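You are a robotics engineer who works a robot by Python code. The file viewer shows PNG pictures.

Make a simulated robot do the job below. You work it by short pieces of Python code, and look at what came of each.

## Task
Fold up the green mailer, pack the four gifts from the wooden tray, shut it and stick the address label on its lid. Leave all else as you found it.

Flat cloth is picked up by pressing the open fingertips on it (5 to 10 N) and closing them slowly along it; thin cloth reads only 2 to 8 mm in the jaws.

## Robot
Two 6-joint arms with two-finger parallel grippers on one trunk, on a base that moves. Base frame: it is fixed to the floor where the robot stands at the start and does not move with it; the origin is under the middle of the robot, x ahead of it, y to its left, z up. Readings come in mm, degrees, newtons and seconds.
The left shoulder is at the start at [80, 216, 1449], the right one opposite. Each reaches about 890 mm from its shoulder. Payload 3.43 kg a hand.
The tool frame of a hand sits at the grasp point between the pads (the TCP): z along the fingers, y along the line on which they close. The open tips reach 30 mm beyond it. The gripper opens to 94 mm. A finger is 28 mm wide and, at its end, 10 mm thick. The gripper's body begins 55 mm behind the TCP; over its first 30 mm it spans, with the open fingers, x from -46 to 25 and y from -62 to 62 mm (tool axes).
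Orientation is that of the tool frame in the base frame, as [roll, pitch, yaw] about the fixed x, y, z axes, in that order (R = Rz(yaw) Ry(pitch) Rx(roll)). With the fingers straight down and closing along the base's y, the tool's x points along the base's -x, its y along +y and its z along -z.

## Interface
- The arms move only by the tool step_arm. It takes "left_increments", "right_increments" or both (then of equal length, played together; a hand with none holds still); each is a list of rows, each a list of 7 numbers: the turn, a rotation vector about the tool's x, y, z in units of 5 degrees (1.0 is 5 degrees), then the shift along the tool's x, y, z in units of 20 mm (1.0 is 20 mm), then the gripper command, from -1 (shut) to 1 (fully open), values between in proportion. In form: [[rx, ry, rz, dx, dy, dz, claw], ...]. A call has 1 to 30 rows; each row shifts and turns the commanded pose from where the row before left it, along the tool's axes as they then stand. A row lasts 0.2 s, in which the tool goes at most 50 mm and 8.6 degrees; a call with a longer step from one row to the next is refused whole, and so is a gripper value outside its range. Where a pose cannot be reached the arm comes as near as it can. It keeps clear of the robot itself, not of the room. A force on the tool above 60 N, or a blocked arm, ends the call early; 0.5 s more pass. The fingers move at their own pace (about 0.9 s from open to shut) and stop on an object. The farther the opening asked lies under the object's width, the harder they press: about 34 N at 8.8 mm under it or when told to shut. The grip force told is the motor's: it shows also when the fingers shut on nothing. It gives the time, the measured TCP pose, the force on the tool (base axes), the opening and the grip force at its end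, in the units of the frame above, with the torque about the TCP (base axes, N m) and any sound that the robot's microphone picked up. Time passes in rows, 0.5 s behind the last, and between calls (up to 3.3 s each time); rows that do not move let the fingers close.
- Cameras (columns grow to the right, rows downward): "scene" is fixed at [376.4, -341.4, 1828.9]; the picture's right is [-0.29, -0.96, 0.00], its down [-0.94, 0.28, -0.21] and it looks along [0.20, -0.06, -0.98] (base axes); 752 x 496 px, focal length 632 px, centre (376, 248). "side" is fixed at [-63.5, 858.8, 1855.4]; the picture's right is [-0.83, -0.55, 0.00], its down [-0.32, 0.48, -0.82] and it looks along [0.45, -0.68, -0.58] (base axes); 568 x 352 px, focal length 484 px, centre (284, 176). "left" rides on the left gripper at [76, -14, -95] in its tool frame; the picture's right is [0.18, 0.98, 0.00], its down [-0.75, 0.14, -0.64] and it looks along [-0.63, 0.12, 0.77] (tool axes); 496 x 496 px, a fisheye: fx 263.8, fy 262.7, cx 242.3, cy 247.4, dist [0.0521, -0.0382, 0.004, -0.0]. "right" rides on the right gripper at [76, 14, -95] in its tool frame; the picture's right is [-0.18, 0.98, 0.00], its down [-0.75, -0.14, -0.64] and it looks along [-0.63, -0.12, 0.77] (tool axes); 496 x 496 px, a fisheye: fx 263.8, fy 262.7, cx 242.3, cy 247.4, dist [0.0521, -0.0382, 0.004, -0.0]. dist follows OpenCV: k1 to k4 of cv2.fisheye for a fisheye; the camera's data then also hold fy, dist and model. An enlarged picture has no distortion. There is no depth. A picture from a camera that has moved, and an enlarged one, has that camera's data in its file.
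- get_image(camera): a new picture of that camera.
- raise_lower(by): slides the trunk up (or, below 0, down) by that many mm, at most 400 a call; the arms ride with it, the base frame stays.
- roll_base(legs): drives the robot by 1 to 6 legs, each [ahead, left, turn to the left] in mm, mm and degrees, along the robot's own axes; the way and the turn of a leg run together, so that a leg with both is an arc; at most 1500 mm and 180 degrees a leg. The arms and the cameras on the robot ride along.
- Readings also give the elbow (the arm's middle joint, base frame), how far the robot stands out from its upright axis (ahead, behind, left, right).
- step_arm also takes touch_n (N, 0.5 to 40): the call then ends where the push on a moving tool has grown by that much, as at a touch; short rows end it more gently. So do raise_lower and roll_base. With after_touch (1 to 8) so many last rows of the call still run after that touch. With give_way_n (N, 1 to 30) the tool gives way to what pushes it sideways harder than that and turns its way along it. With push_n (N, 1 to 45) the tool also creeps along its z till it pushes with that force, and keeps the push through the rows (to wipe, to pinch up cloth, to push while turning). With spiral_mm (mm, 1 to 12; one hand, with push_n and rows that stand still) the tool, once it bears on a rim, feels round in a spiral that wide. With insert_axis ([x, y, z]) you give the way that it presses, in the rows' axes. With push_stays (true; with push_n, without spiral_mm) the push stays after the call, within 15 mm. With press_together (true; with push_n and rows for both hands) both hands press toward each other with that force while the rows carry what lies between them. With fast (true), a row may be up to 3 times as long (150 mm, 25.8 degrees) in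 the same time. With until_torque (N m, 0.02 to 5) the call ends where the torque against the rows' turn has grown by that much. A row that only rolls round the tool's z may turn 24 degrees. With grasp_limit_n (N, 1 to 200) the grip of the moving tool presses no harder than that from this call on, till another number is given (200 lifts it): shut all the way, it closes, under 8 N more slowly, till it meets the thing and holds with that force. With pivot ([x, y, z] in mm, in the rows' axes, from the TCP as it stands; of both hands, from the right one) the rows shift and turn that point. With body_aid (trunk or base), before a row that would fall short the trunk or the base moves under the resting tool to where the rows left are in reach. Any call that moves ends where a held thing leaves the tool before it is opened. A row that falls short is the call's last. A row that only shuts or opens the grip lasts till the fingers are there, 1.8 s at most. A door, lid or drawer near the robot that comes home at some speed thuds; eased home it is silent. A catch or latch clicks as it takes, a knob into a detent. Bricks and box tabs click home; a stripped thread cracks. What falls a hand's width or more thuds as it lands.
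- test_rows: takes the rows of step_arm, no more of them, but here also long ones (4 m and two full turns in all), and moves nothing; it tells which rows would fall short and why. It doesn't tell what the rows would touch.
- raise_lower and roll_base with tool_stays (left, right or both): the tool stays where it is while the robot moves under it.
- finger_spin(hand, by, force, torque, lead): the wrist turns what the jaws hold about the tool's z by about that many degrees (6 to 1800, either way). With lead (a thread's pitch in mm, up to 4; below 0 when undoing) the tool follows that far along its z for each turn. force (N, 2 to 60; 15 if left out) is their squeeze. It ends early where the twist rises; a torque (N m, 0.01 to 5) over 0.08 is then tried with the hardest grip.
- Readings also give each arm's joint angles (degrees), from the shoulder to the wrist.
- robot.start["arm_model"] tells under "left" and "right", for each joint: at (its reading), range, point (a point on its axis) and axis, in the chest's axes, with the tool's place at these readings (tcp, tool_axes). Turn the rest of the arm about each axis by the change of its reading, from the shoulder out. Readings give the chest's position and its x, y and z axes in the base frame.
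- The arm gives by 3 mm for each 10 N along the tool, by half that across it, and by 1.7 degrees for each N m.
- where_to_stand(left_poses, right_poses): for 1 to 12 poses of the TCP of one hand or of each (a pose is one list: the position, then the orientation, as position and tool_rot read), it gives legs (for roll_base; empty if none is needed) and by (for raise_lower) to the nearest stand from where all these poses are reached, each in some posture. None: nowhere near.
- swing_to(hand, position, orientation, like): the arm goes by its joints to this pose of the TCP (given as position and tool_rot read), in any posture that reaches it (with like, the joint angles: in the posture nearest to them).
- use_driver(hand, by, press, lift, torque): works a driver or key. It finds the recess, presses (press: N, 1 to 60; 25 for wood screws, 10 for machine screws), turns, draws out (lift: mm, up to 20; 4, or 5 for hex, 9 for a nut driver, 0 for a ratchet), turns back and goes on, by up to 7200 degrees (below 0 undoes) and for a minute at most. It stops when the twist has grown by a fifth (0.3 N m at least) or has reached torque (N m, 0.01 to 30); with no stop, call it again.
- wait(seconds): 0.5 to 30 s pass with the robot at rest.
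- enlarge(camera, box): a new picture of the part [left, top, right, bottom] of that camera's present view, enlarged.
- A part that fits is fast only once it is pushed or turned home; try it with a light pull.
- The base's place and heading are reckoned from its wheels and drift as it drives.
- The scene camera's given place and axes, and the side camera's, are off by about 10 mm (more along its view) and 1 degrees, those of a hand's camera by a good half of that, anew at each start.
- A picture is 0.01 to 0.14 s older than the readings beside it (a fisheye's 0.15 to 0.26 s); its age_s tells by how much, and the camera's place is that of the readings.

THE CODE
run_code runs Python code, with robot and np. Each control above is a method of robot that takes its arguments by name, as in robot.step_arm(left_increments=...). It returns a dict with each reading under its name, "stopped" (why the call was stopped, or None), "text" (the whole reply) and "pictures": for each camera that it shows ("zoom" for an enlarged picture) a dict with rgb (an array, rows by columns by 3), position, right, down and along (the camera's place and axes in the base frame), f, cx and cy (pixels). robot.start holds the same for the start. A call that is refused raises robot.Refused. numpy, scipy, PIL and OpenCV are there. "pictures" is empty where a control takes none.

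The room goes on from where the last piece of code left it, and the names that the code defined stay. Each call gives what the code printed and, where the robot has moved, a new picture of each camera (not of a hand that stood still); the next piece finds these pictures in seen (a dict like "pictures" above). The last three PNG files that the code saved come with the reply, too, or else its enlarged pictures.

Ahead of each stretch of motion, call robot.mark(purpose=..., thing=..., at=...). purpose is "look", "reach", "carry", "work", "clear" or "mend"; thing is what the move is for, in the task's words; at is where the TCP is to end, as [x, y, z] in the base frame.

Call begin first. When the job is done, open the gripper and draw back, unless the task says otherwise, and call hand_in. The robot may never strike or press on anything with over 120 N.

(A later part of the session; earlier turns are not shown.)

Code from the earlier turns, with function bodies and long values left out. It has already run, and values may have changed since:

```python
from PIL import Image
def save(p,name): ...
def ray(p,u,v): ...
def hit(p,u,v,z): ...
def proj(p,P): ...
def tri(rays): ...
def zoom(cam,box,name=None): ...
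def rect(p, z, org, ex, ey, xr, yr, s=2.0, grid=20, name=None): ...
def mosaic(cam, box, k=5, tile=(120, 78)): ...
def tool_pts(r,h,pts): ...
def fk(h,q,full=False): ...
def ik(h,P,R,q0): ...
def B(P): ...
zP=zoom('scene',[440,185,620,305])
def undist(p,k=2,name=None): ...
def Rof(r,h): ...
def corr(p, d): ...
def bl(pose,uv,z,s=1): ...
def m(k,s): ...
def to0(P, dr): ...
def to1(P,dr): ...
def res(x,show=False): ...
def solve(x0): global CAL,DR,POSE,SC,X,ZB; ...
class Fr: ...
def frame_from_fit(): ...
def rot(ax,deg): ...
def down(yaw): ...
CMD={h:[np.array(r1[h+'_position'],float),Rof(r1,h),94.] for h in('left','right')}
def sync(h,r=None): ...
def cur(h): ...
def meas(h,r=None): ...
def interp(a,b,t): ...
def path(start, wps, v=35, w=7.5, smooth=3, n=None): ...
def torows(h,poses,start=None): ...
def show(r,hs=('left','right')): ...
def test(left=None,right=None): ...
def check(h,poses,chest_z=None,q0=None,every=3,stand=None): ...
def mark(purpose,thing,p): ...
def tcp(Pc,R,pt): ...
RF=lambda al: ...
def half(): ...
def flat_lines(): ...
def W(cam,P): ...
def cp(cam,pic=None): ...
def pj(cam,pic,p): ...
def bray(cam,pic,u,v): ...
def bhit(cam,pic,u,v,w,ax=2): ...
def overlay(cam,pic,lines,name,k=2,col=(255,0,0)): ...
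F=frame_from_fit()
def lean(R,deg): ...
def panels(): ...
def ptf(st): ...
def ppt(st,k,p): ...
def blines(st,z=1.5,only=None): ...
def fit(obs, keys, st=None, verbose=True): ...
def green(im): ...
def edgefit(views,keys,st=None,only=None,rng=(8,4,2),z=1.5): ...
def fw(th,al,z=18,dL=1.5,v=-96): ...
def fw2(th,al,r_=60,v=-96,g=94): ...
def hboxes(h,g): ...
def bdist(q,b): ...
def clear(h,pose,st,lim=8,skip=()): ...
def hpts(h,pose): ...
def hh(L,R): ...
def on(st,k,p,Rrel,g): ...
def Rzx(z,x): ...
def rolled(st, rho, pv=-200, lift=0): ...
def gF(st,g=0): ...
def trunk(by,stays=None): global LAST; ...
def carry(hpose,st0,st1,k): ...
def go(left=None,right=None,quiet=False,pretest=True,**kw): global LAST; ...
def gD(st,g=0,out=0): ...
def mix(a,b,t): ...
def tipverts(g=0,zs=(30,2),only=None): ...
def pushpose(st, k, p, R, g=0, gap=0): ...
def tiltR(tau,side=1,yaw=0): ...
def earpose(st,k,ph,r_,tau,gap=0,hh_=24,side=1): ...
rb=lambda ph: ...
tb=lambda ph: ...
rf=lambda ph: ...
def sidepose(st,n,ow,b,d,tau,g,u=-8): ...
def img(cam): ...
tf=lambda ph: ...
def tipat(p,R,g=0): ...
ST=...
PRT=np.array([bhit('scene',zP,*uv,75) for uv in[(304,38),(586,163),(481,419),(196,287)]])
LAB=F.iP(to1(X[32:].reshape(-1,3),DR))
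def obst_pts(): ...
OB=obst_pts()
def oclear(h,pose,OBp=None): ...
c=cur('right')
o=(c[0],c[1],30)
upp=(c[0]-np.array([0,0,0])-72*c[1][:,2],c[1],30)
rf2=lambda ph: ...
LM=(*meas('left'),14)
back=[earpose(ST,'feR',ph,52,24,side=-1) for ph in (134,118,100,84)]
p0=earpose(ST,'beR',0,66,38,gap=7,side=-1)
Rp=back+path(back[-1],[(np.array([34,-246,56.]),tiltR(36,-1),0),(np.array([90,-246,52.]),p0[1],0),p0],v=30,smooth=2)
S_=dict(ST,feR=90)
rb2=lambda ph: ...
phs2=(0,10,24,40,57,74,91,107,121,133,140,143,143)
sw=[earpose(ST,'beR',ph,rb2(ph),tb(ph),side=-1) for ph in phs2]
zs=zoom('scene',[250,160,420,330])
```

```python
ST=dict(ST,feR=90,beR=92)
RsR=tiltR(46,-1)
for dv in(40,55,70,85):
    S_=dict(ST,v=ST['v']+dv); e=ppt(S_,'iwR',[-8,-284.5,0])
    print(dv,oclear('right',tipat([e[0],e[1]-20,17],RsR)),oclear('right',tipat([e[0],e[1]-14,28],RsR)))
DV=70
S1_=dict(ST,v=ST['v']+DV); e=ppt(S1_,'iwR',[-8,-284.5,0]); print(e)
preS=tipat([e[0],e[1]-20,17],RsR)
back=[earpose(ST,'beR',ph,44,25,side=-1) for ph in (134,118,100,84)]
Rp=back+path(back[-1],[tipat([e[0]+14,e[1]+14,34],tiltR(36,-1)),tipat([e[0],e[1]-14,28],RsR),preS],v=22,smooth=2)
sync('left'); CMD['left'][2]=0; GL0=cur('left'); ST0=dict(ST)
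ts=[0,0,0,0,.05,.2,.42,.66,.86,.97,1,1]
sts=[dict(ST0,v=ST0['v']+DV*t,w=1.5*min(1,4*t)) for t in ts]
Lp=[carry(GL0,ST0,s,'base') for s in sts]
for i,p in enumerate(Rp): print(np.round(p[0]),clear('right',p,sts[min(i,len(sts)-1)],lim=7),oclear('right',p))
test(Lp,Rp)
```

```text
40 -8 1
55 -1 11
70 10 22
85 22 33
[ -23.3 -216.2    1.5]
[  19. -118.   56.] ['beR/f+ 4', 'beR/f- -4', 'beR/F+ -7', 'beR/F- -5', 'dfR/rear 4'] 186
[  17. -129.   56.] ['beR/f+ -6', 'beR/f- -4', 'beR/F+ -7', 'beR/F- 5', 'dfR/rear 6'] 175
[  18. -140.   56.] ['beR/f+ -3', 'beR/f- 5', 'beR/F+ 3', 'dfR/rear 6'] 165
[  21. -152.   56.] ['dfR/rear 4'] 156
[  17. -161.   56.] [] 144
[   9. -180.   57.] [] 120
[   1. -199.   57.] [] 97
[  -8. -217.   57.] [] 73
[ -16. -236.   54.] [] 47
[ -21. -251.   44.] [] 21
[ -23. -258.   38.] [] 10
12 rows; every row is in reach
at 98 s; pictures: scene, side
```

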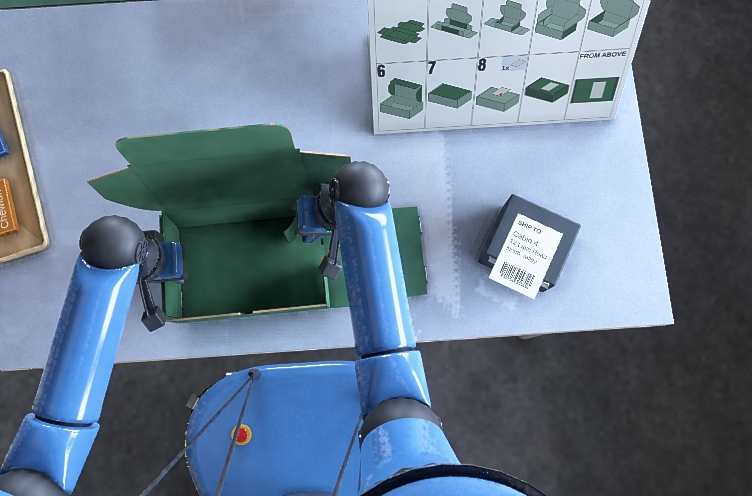

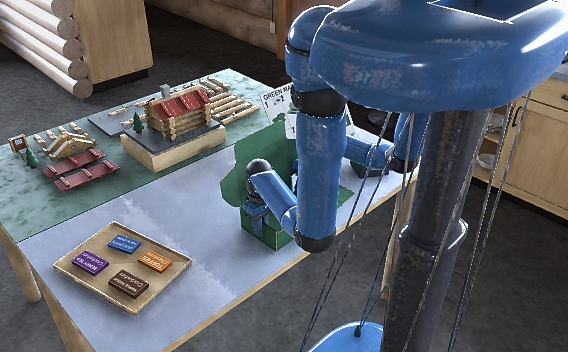

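```python
DV=85
S1_=dict(ST,v=ST['v']+DV); e=ppt(S1_,'iwR',[-8,-284.5,0]); print(e)
preS=tipat([e[0],e[1]-21,17],RsR)
Rp=back+path(back[-1],[tipat([e[0]+14,e[1]+10,34],tiltR(36,-1)),tipat([e[0],e[1]-15,28],RsR),preS],v=16,smooth=2)
ts=[0,0,0,0,.05,.2,.42,.66,.86,.97,1,1]
sts=[dict(ST0,v=ST0['v']+DV*t,w=1.5*min(1,4*t)) for t in ts]
Lp=[carry(GL0,ST0,s,'base') for s in sts]
for i,p in enumerate(Rp[3:],3): print(np.round(p[0]),clear('right',p,sts[min(i,len(sts)-1)],lim=7),oclear('right',p))
mark('reach','green mailer',preS[0])
r=go(Lp,Rp)
Lp=[carry(GL0,ST0,rolled(S1_,-8*t,pv=127,lift=1.5),'base') for t in (.15,.45,.8,1)]
mark('work','green mailer',Lp[-1][0])
r=go(Lp)
S8=rolled(S1_,-8,pv=127,lift=1.5)
overlay('right',img('right'),blines(S8),'c.png')
zs=zoom('scene',[60,130,400,370]); overlay('scene',zs,blines(S8),'a.png',k=2)
```

```text
[ -23.3 -201.2    1.5]
[  21. -152.   56.] ['dfR/rear 4'] 156
[  18. -159.   56.] [] 146
[  10. -173.   57.] [] 128
[   3. -187.   57.] [] 109
[  -5. -201.   58.] [] 91
[ -12. -215.   56.] [] 71
[ -18. -228.   52.] [] 48
[ -22. -239.   44.] [] 29
[ -23. -244.   38.] [] 21
left P [-35.5 203.8  63. ] err [-1.  -0.3  0.3] ang 0.4 F [ 0.6 -0.1 -0.2] T [4. 6. 3.] open 12.8 23.9 q [ -1 -10 103   0 -94   2]
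right P [ -25.3 -244.7   37.9] err [-2.5 -0.9  0.1] ang 0.5 F [ 0.2  0.6 -0.1] T [ 1.  0. -3.] open 0.1 27.3 q [  28    2   75   40 -101  -30]
  t 100.4 chest z 1449.2 stopped: None ["left joints allow a turn about the tool's z of: [170.0, -170.0]", "right joints allow a turn about the tool's z of: [200.0, -140.0]"]
left P [-35.2 211.6  63. ] err [-0.4 -0.9  0.1] ang 0.3 F [-0.4  0.1 -0.2] T [12.  4.  1.] open 12.8 22.9 q [  6 -10 103   8 -94  -5]
right P [ -25.3 -244.3   38. ] err [-2.6 -0.5  0.2] ang 0.4 F [ 0.8  0.1 -0.5] T [1. 0. 0.] open 0.1 26.0 q [  28    2   75   39 -101  -30]
  t 101.7 chest z 1449.2 stopped: None ["left joints allow a turn about the tool's z of: [160.0, -170.0]"]
at 102 s; pictures: scene, right, left, side, c.png, a.png
```

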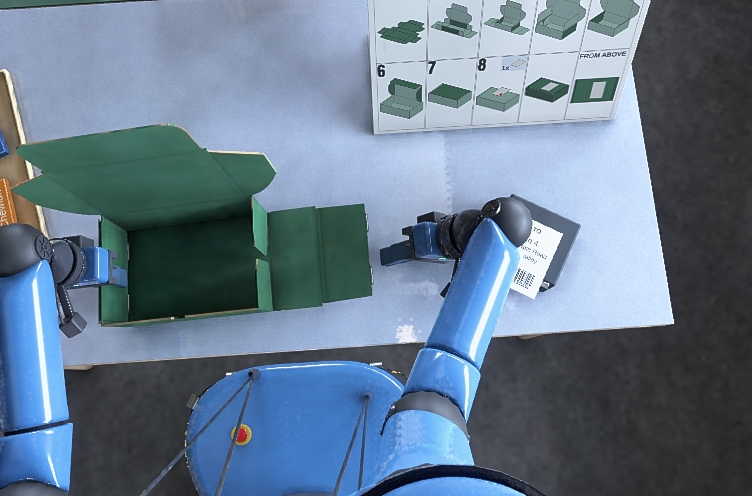

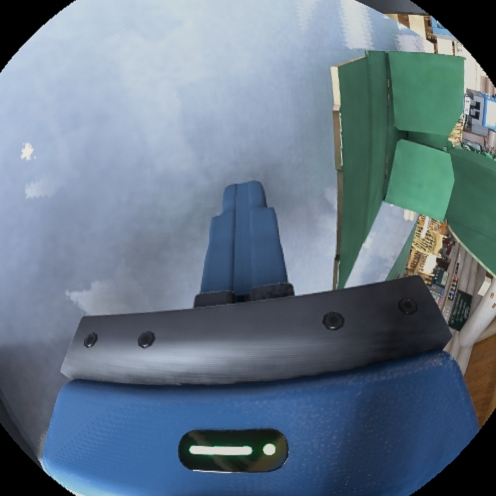

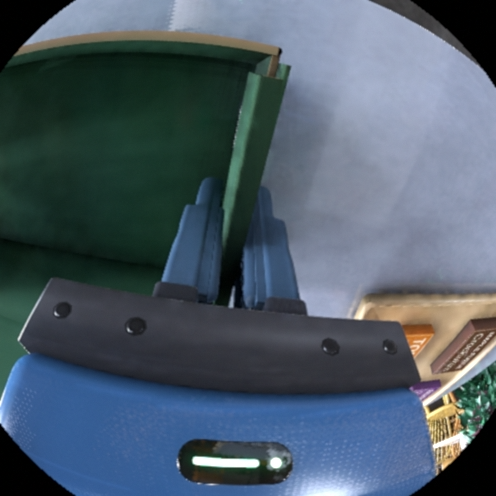

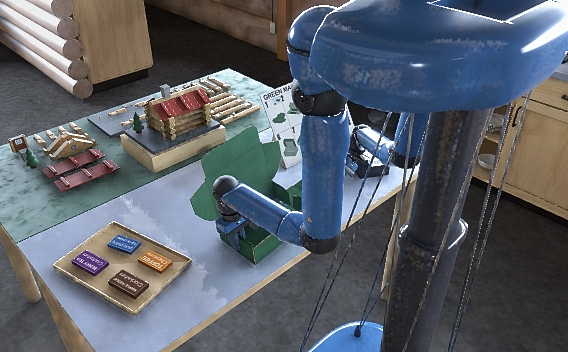

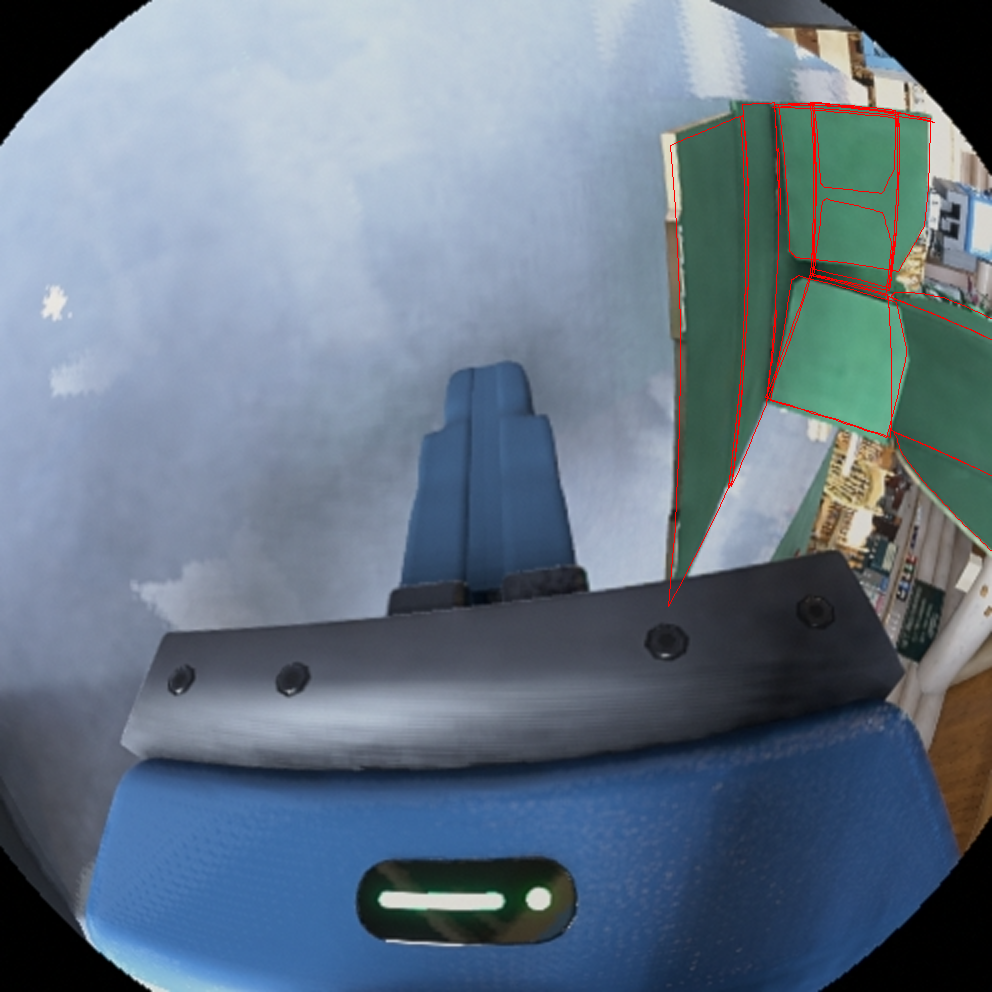

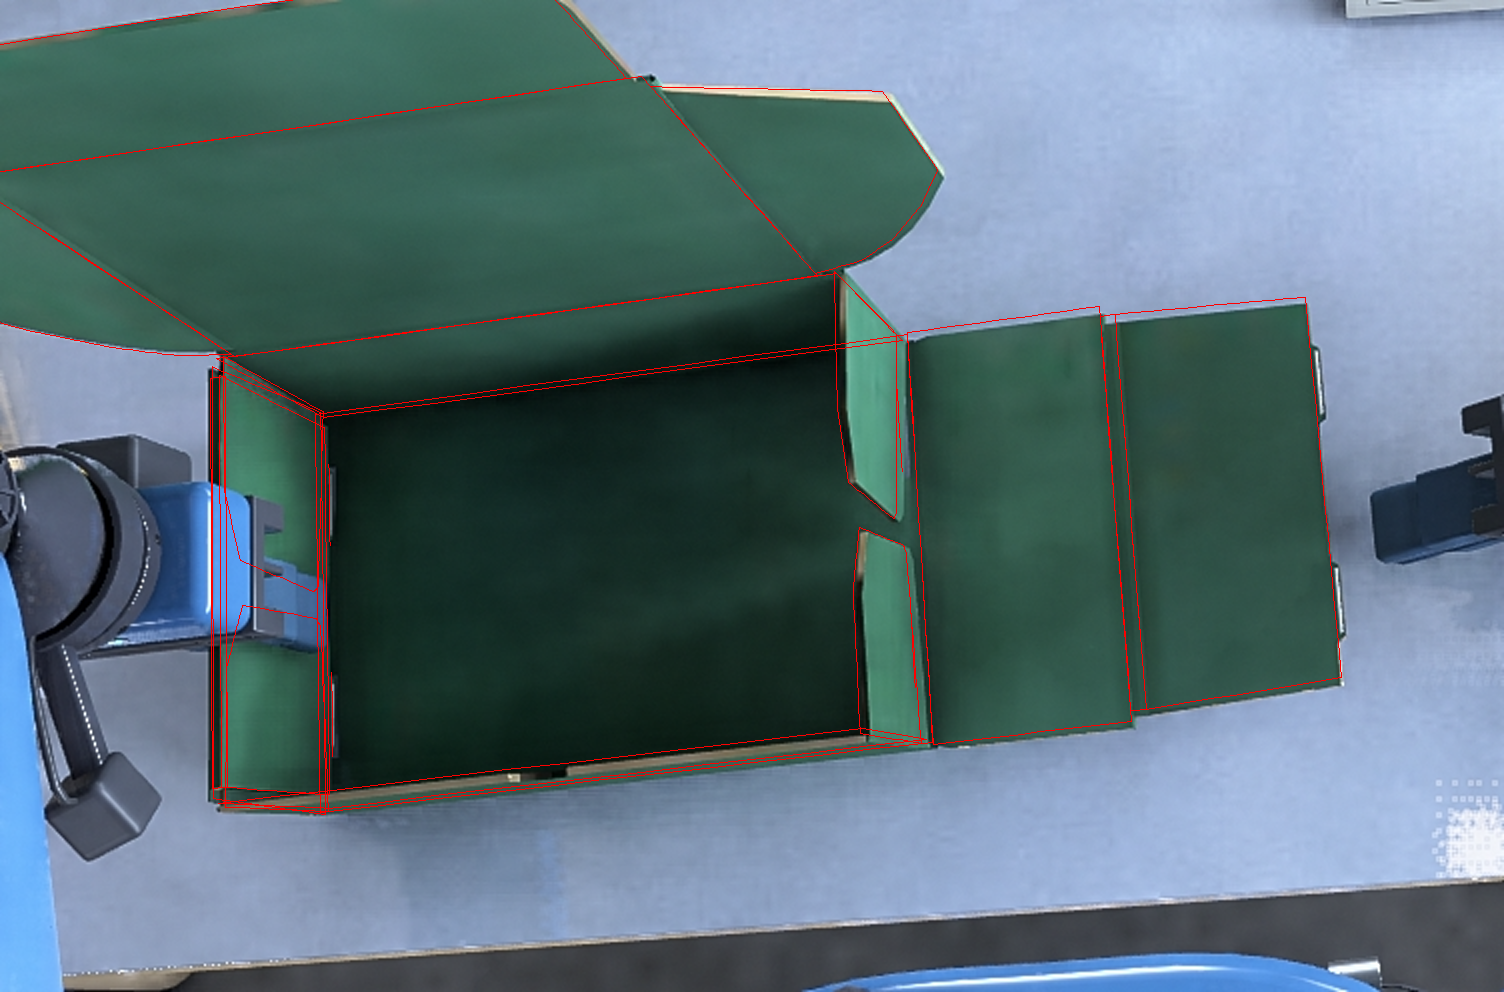

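```python
ST=dict(S1_,u=-24.5,beR=90)
c=cur('right')
under=tipat([e[0],e[1]+27,20],RsR)
mark('reach','green mailer',under[0])
r=go(right=path(c,[under],v=14,smooth=2),quiet=True)
K=[sidepose(ST,'R',*a)[0] for a in [(20,20,52,45,0),(40,28,48,40,0),(60,28,46,35,0),(78,28,46,31,8),(90,32,46,29,34)]]
Rp=path(under,[tipat([e[0],e[1]+29,36],RsR)+(7,),K[0]+(9,)]+[k+(16,) for k in K[1:]],smooth=2)
Lp=[carry(GL0,ST0,rolled(S1_,-8*t,pv=127,lift=1.5*t),'base') for t in (.85,.6,.35,.12,0)]
K2=[sidepose(ST,'R',*a)[0] for a in [(90,45,46,27,56),(90,66,45,23,60),(90,88,44,18,57),(90,110,46,12,53),(90,130,54,5,50)]]
Rp2=path(Rp[-1],[k+(9,) for k in K2],smooth=2)
print([hh(Lp[-1][:2]+(14,),p) for p in Rp2])
mark('work','green mailer',Rp2[-1][0])
r=go(Lp,Rp)
assert not r.get('short') and np.linalg.norm(r['right_force'])<7
r=go(right=Rp2+[Rp2[-1]])
S_=sidepose(ST,'R',90,130,54,5,50)[1]
overlay('right',img('right'),blines(S_),'c.png')
zs=zoom('scene',[170,170,350,350],'a.png')
```

```text
[171, 164, 159, 153, 148, 146, 144, 143, 141, 138]
left P [-34.7 203.6  61.8] err [-0.2 -0.5  0.6] ang 0.5 F [-0.   3.7 -0.4] T [-19.   7.   5.] open 12.8 23.2 q [  0 -10 103   0 -94   2]
right P [-27.4 -54.4 137.3] err [ 1.2  0.8 -0.9] ang 0.5 F [ 0.1 -3.  -0.2] T [-7. -1.  5.] open 33.5 0.0 q [-13  -6 109  28 -96  17]
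  t 106.7 chest z 1449.2 stopped: None ["left joints allow a turn about the tool's z of: [170.0, -170.0]", "right joints allow a turn about the tool's z of: [150.0, -180.0]"]
left P [-34.3 202.6  61.1] err [ 0.2 -1.6 -0.1] ang 0.6 F [0.2 0.3 1.2] T [ 6. -7. -4.] open 12.8 23.9 q [ -1 -10 103   0 -93   2]
right P [-31.6 -21.2  76.9] err [-2.   0.4  0.7] ang 0.4 F [-0.6 -0.   1.9] T [ 7.  3. -1.] open 64.3 0.3 q [-32   0  96   4 -94  31]
  t 110.0 chest z 1449.1 stopped: None ["right joints allow a turn about the tool's z of: [140.0, -200.0]"]
at 110 s; pictures: scene, right, left, side, c.png, a.png
```

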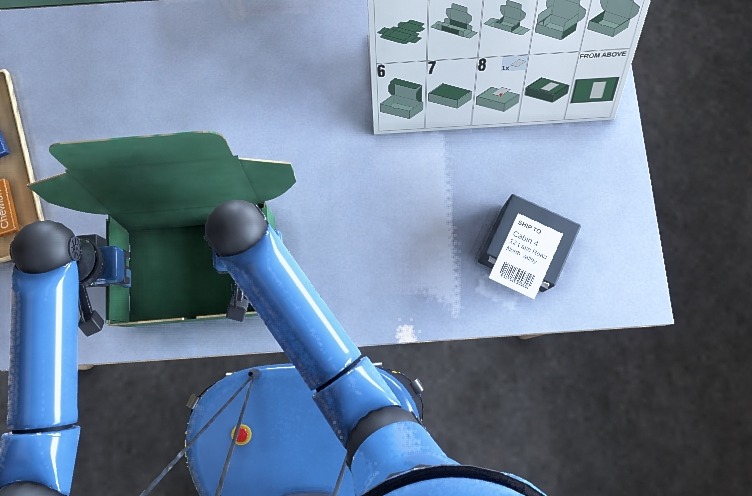

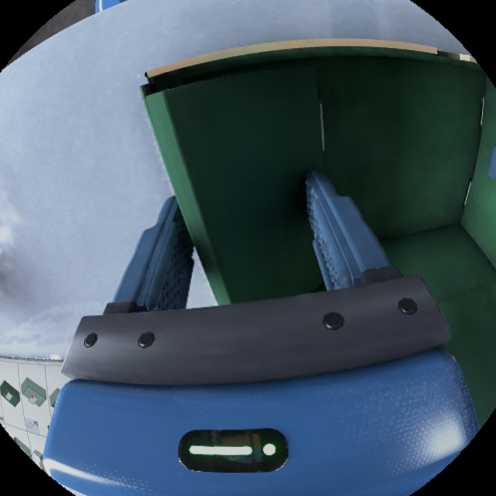

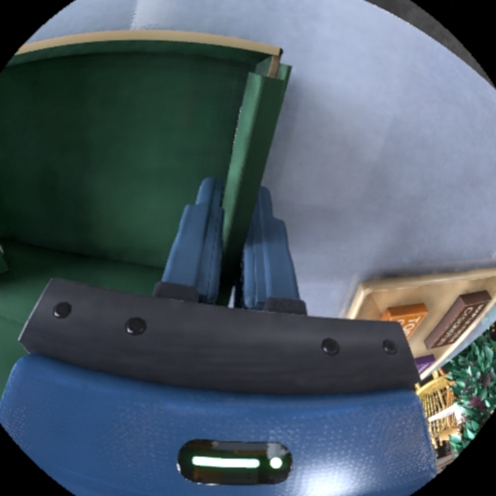

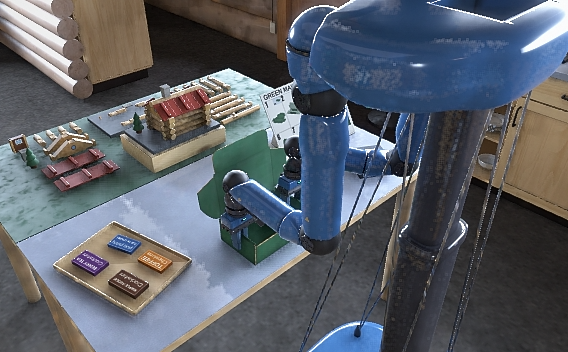

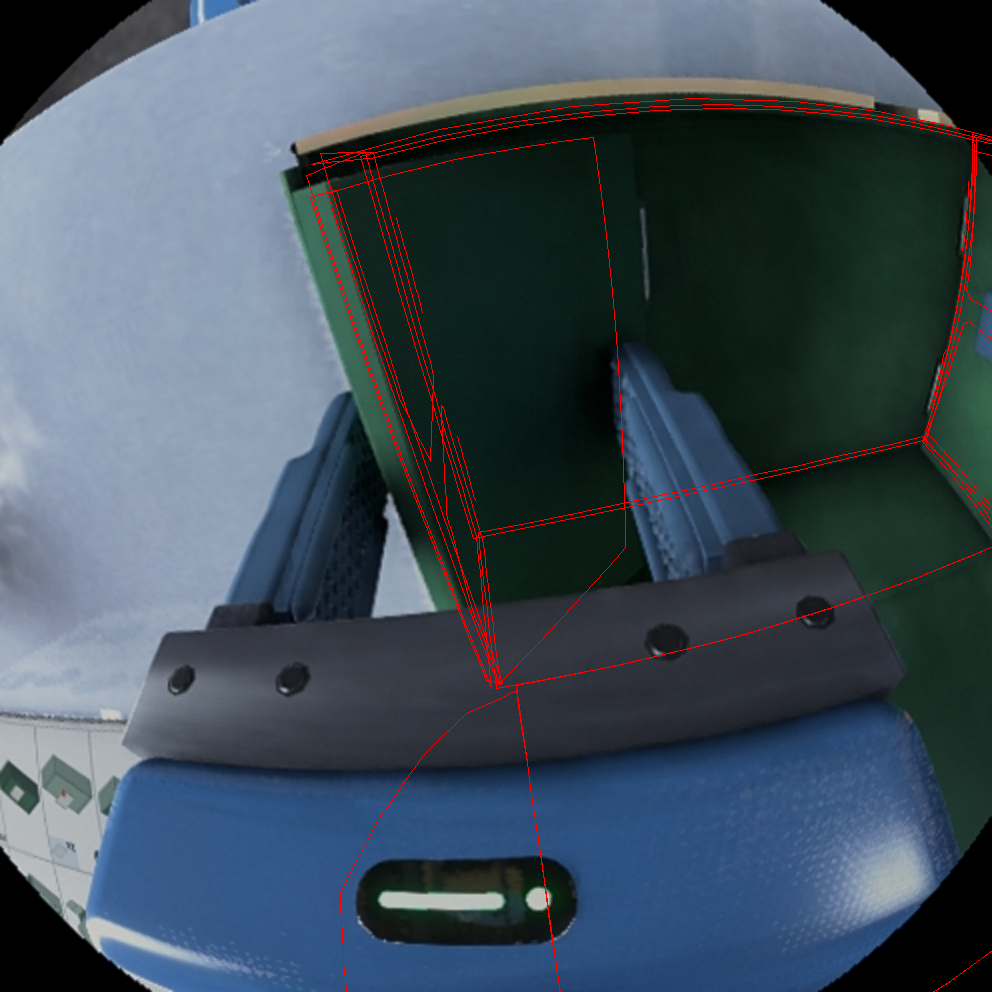

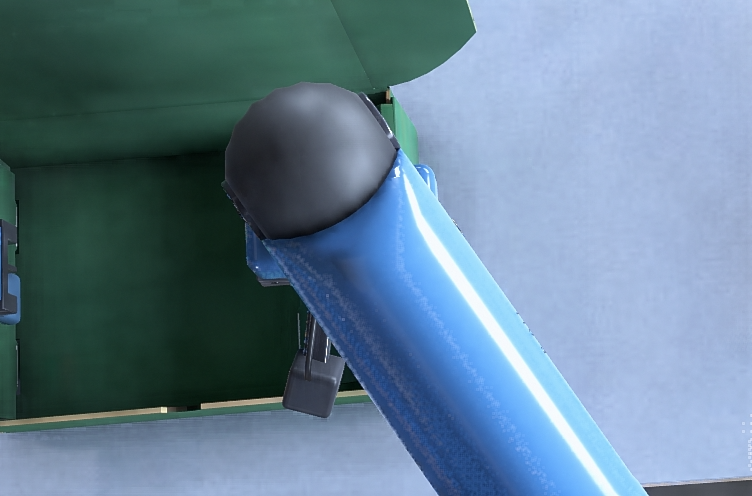

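```python
def loc(p,st=None): return ppt(dict(st or ST,w=0),'base',[p[0],p[1],p[2]-1.5])
R0=tiltR(0)
c=cur('right')
Rp=[(c[0],c[1],44),(c[0]+[0,-1,-2],c[1],44)]+path((c[0]+[0,-1,-2],c[1],44),[(loc([-8,-106.5,57]),R0,44)],v=7,smooth=2)
for g in(38,32,26,20,14,0,0,0): Rp.append((loc([-8,-128.5+max(g,13)/2,57]),R0,g))
mark('work','green mailer',Rp[-1][0])
r=go(right=Rp)
zoom('right',[150,40,350,320],'a.png')
```

```text
left P [-34.5 203.   60.6] err [ 0.  -1.1 -0.6] ang 0.4 F [0.1 3.6 0.3] T [ -1. -17.   5.] open 12.8 23.5 q [  0 -10 103   0 -93   2]
right P [-28.3 -39.4  58.6] err [ 0.9 -0.6  1.6] ang 1.1 F [-1.1 -3.7  6.9] T [76. -5.  5.] open 15.5 30.4 q [-31   0  93   1 -92  30]
  t 113.5 chest z 1447.7 stopped: None ["right joints allow a turn about the tool's z of: [140.0, -200.0]"]
at 114 s; pictures: scene, right, side, a.png
```

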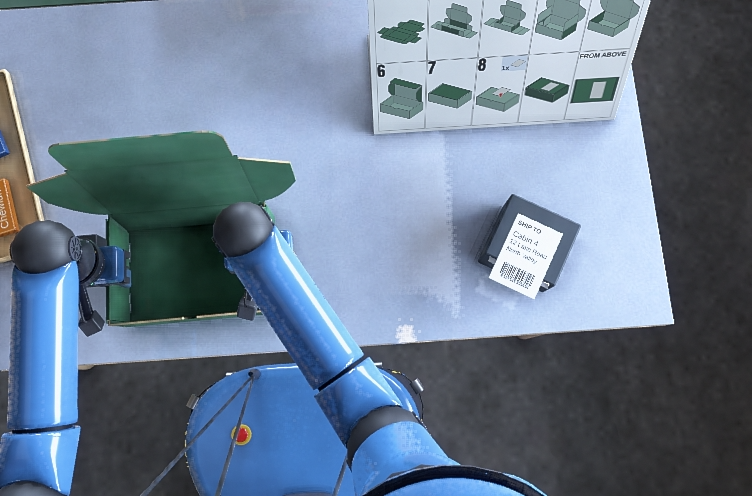

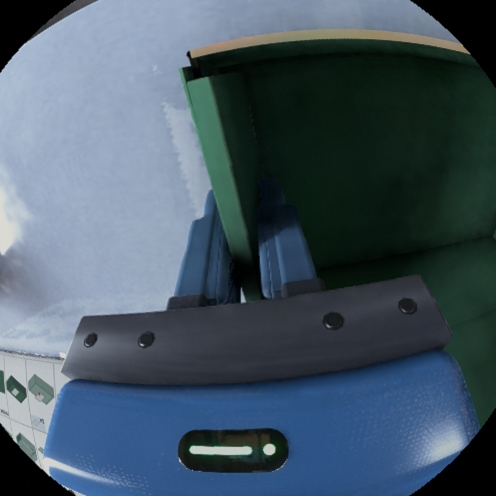

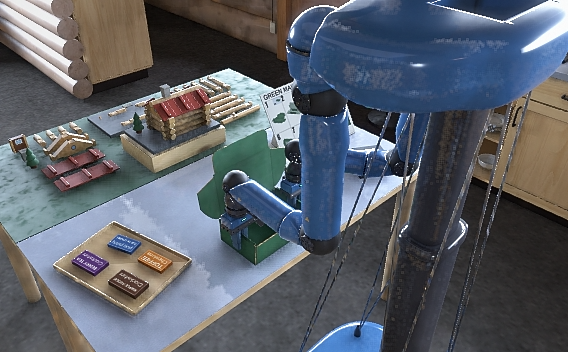

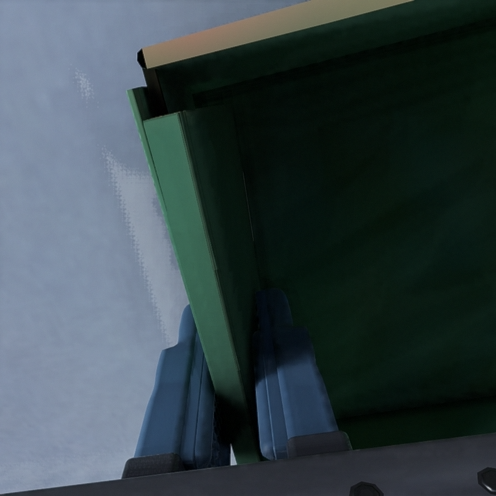

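```python
c=cur('right')
mark('work','green mailer',c[0]+[0,0,3.5])
r=go(right=[(c[0]+[0,0,2],c[1],0)]+[(c[0]+[0,0,3.5],c[1],0)]*5)
def bright(p,name,gm=.5):
    Image.fromarray((255*(p['rgb']/255.)**gm).astype(np.uint8)).save(name)
bright(zoom('right',[160,40,320,240]),'a.png')
```

```text
left P [-34.8 203.9  60.9] err [-0.3 -0.3 -0.3] ang 0.6 F [-0.1  3.  -0.9] T [-10.   6.   0.] open 12.8 23.9 q [  0 -10 103   0 -93   2]
right P [-28.2 -39.8  59.3] err [ 0.9 -1.  -1.2] ang 1.1 F [-0.2 -3.3  1.7] T [63. -7. -9.] open 15.3 30.4 q [-31   0  93   1 -93  30]
  t 114.8 chest z 1447.7 stopped: None ["right joints allow a turn about the tool's z of: [140.0, -200.0]"]
at 115 s; pictures: scene, side, a.png
```

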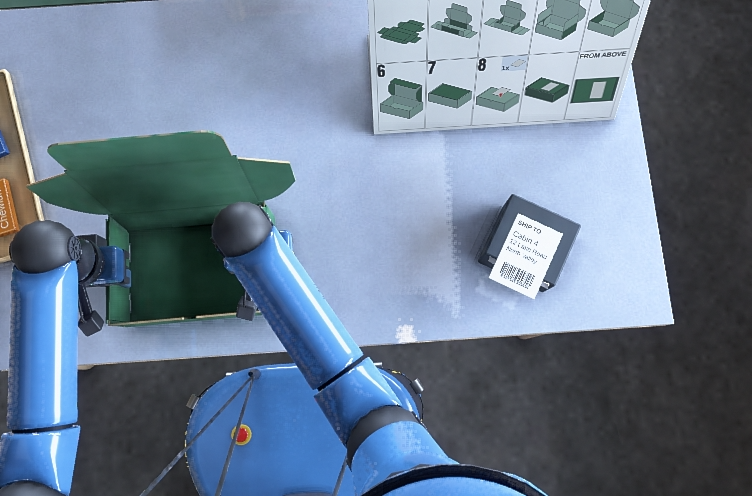

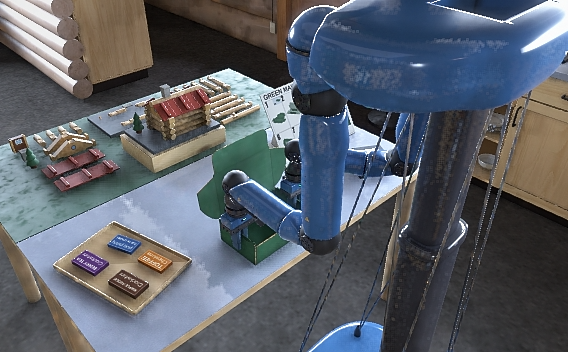

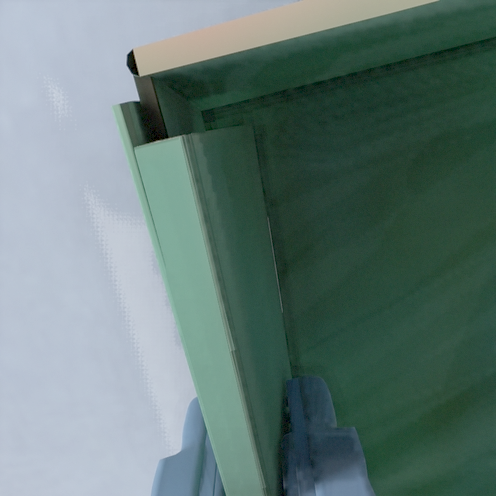

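```python
c=cur('right')
mark('work','green mailer',c[0]+[0,-4,2])
r=go(right=[(c[0]+[0,-2,1],c[1],0)]+[(c[0]+[0,-4,2],c[1],0)]*5)
bright(zoom('right',[160,40,320,240]),'a.png')
```

```text
left P [-34.9 201.9  61.6] err [-0.4 -2.2  0.4] ang 0.8 F [-0.8 -4.2  0.1] T [-15.   4.  -4.] open 12.8 23.8 q [ -1 -10 103   0 -94   2]
right P [-30.3 -41.8  62. ] err [-1.2  1.  -0.5] ang 0.6 F [ 0.5  5.3 -0.8] T [ 24.   0. -15.] open 14.0 25.8 q [-31  -1  94   0 -94  30]
  t 116.1 chest z 1447.7 stopped: None ["right joints allow a turn about the tool's z of: [140.0, -200.0]"]
at 116 s; pictures: scene, right, side, a.png
```

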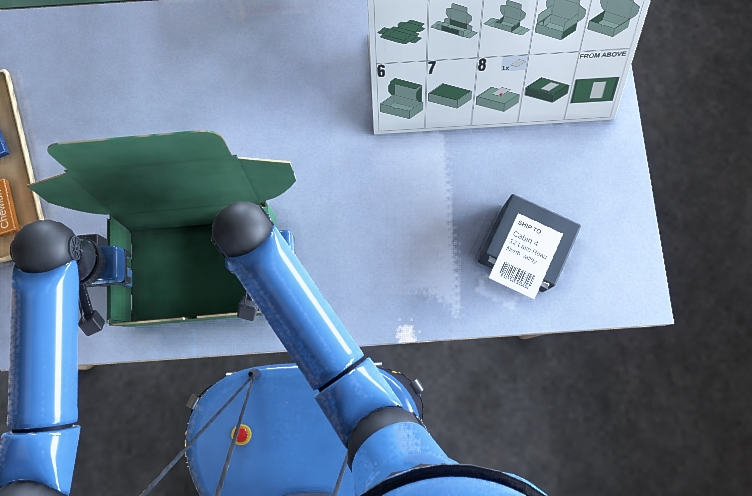

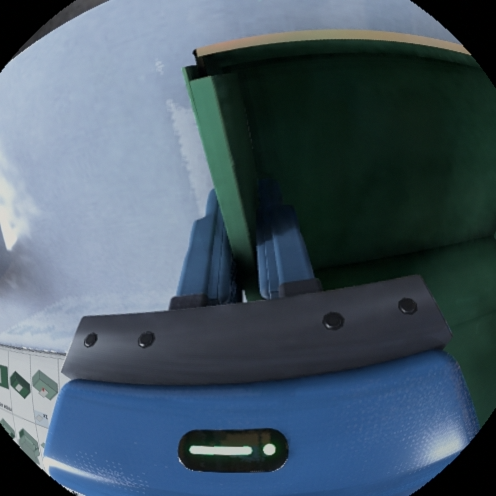

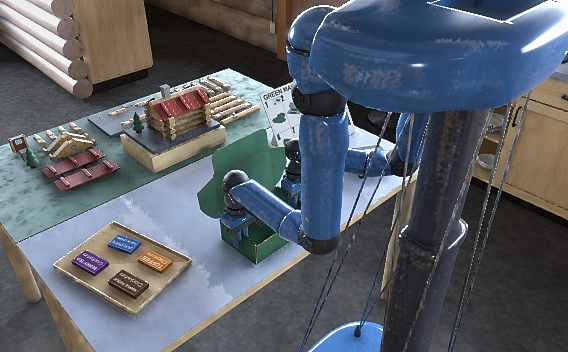

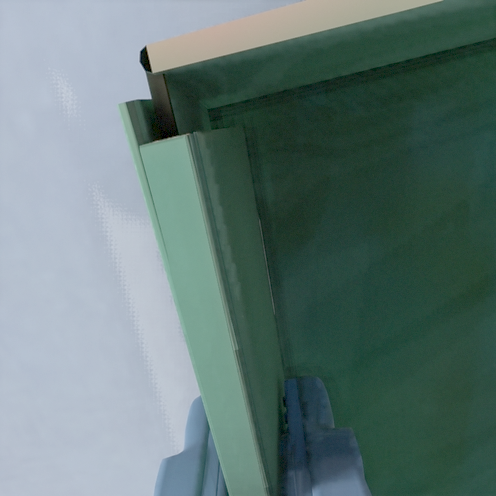

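```python
c=cur('right'); p=c[0]+[0,2.5,-2]
Rp=[(p+[0,2,0],c[1],21)]*2+[(p+[0,2,-7],c[1],21),(p+[0,2,-14],c[1],21),(p+[0,2,-19],c[1],21),(p+[0,1,-20],c[1],21)]+[(p+[0,-1,-20],c[1],0)]+[(p+[0,-1,-19],c[1],0)]*4
mark('mend','green mailer',Rp[-1][0])
r=go(right=Rp)
bright(zoom('right',[160,40,320,240]),'a.png')
```

```text
left P [-35.1 202.3  59.9] err [-0.6 -1.9 -1.3] ang 0.5 F [-0.9 -2.   0.4] T [1. 1. 1.] open 12.8 23.9 q [ -1 -10 103   0 -93   2]
right P [-30.1 -42.4  39.6] err [-0.9 -1.1 -1.9] ang 0.4 F [0.5 2.5 0.4] T [ 1. -3. -8.] open 12.8 34.1 q [-31   0  90   0 -90  30]
  t 118.4 chest z 1447.7 stopped: None ["right joints allow a turn about the tool's z of: [140.0, -200.0]"]
at 118 s; pictures: scene, right, side, a.png
```

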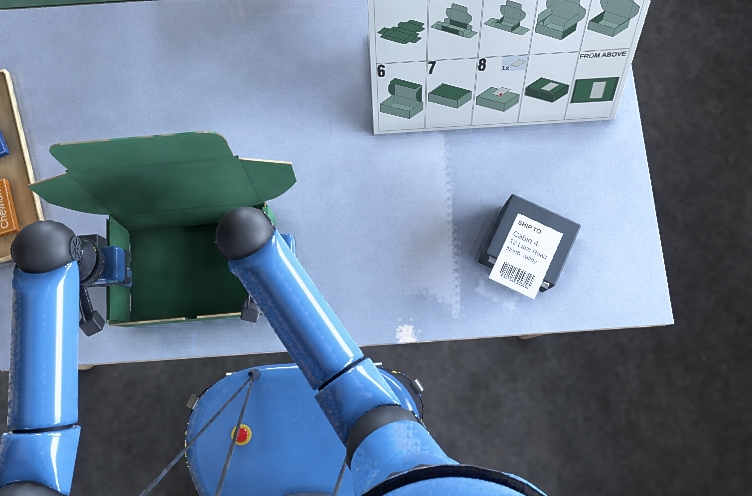

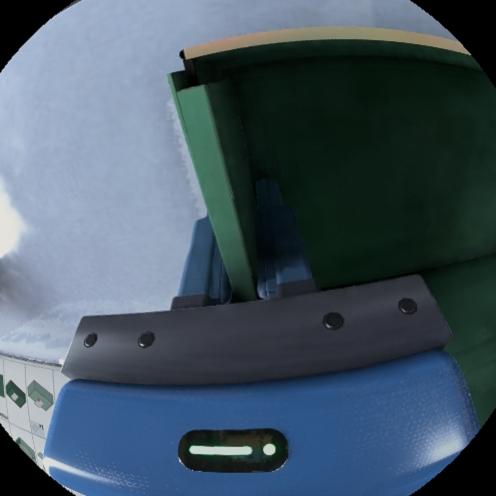

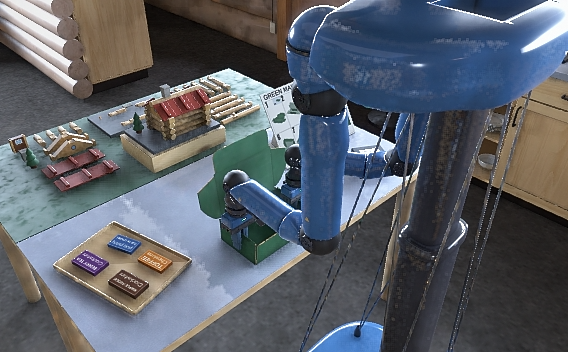

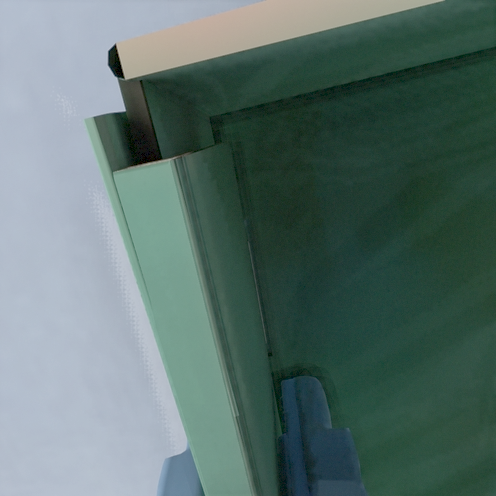

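```python
sync('left');sync('right'); a=cur('left');b=cur('right')
mark('clear','green mailer',a[0])
r=go([(a[0],a[1],44)]*2,[(b[0],b[1],44)]*2)
print([l for l in r['text'].split('\n') if 'sound' in l or 'click' in l])
bright(zoom('right',[160,40,320,240]),'a.png');bright(zoom('left',[180,40,340,240]),'b.png');bright(zoom('scene',[90,190,300,340]),'c.png')
```

```text
left P [-34.7 203.3  62. ] err [0.4 1.  2.1] ang 0.0 F [ 0.2  0.7 -0.1] T [-1.  3. -1.] open 43.6 0.0 q [ -1 -10 103   0 -94   2]
right P [-30.3 -43.7  40.3] err [-0.2 -1.3  0.7] ang 0.0 F [-0.8  0.8  0. ] T [4. 1. 0.] open 43.8 0.2 q [-31   0  90   0 -90  30]
  t 119.6 chest z 1447.7 stopped: None ["left joints allow a turn about the tool's z of: [170.0, -170.0]", "right joints allow a turn about the tool's z of: [140.0, -200.0]"]
[]
at 120 s; pictures: scene, right, left, side, a.png, b.png, c.png
```

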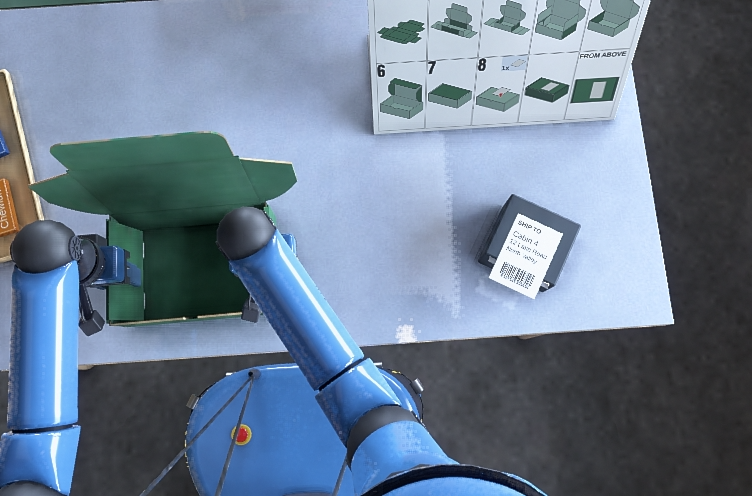

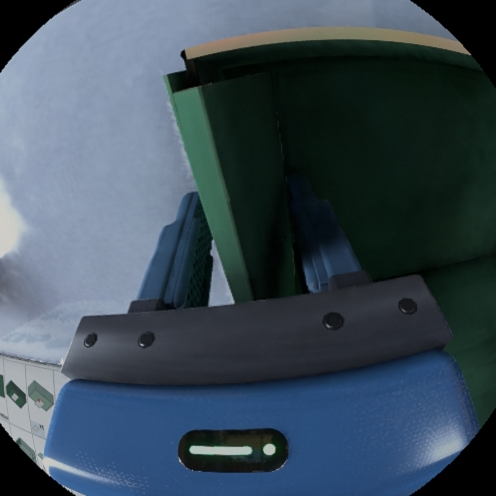

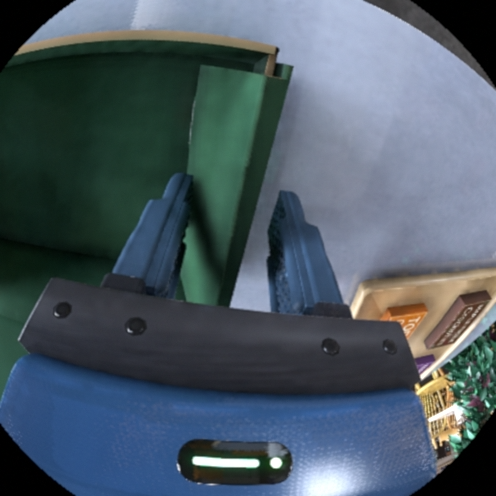

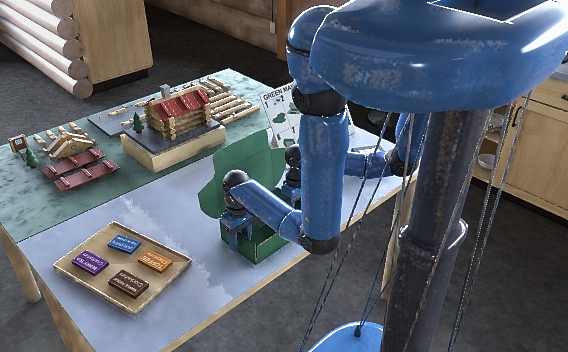

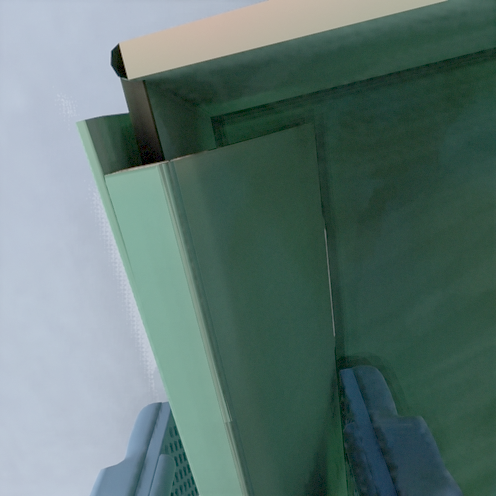

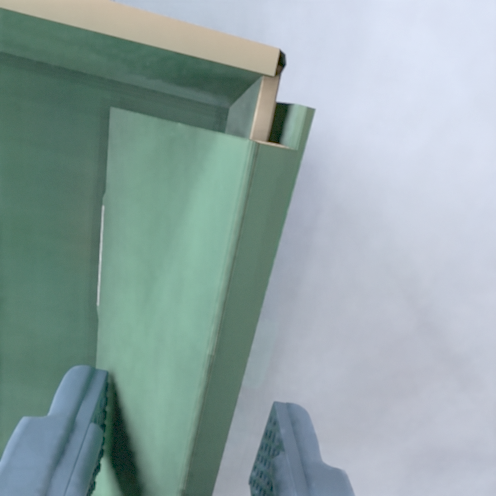

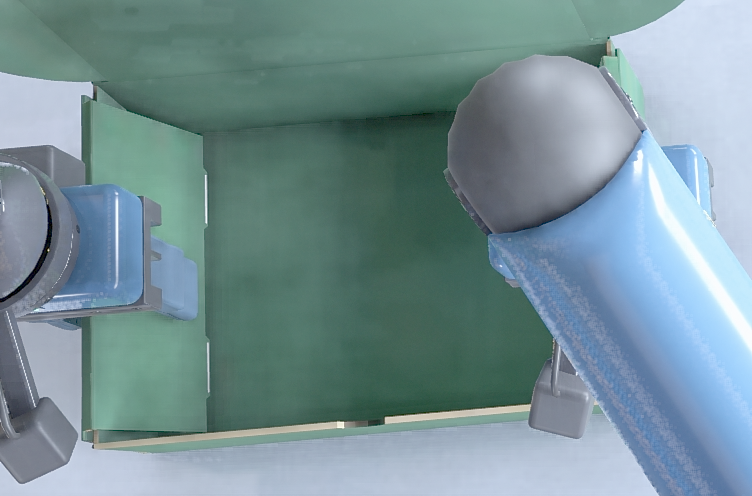

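```python
sync('right'); b=cur('right'); p=b[0]+[0,2.5,3]
mark('mend','green mailer',p)
r=go(right=[(p,b[1],30),(p,b[1],0),(p,b[1],0),(p,b[1],0)])
z0=zoom('right',[200,60,300,200]); bright(z0,'a.png')
r=go(right=[cur('right')]*6,push_n=28)
z1=zoom('right',[200,60,300,200]); bright(z1,'b.png')
```

```text
left P [-34.8 203.2  61.9] err [0.3 0.9 2. ] ang 0.0 F [-0.7 -0.2 -0.1] T [-0.  1.  1.] open 43.6 0.4 q [ -1 -10 103   0 -94   2]
right P [-31.5 -40.5  42.8] err [-1.2  0.6 -0.5] ang 0.0 F [-1.   0.3 -0.3] T [-4.  1. -4.] open 12.8 34.0 q [-32   0  90   0 -90  30]
  t 120.9 chest z 1447.7 stopped: None ["right joints allow a turn about the tool's z of: [140.0, -200.0]"]
left P [-37.1 203.3  63.2] err [-2.   1.   3.3] ang 0.1 F [0.1 0.  0.6] T [ 2. -3.  1.] open 43.6 0.6 q [ -1 -10 103   0 -94   2]
right P [-31.2 -40.4  42.8] err [-0.9  0.8 -0.5] ang 0.0 F [-4.8 -2.1 27.2] T [-14.  26.  -1.] open 12.8 33.9 q [-31   0  90   0 -90  30]
  t 122.3 chest z 1449.0 stopped: None ["right joints allow a turn about the tool's z of: [140.0, -200.0]"]
at 122 s; pictures: scene, right, side, a.png, b.png
```

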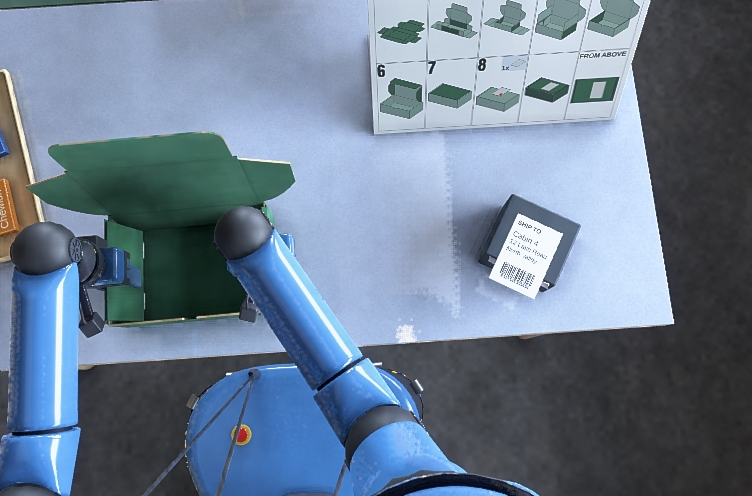

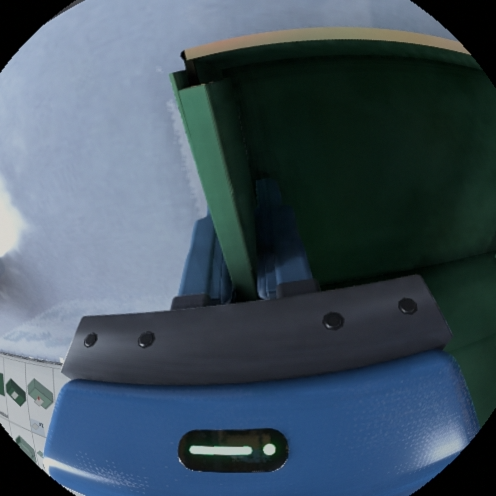

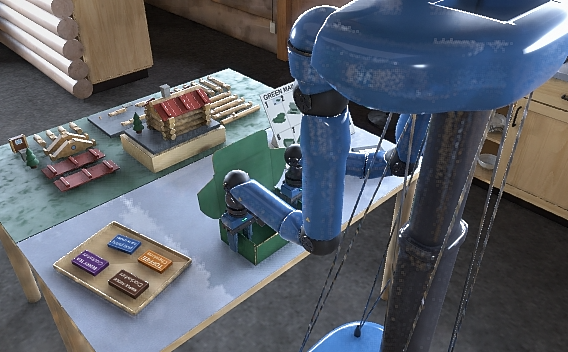

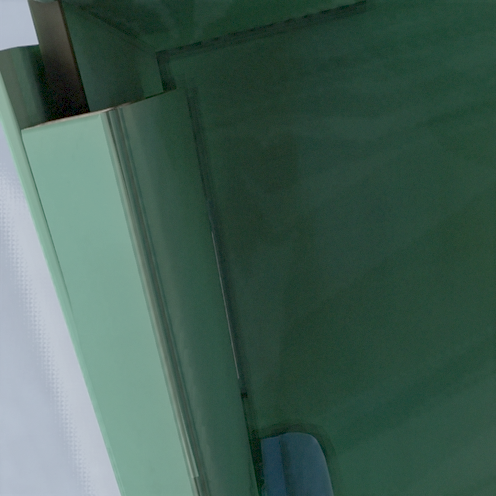

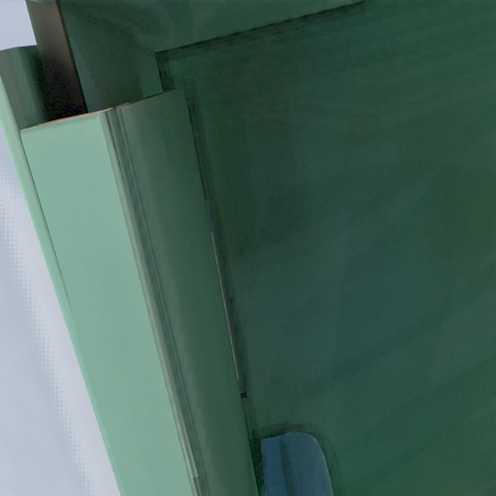

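```python
zs=zoom('scene',[10,100,340,350]); 
ST=edgefit([('scene',zs)],['u','v','yaw','bw','lid'],dict(ST,owR=90,spR=90,iwR=90),only=['tuck','dfR','dfL','lid','fw'],z=0)
def locray(cam,pic,u,v,st=None):
    st=st or ST; o,d=bray(cam,pic,u,v); R=rot('w',st['yaw']); return (o-np.array([st['u'],st['v'],0]))@R,d@R
def lochit(cam,pic,u,v,val,ax,st=None):
    o,d=locray(cam,pic,u,v,st); return o+d*(val-o[ax])/d[ax]
zz=zoom('right',[165,45,245,125]); bright(zz,'a.png')
zt=zoom('right',[220,100,280,180]); bright(zt,'b.png',.45)
overlay('right',zz,blines(ST,z=0),'c.png')
```

```text
{'u': -20.08, 'v': 83.61, 'yaw': 1.5, 'bw': 89.59, 'lid': -6.53} n 124 med 0.42
at 122 s; pictures: a.png, b.png, c.png
```

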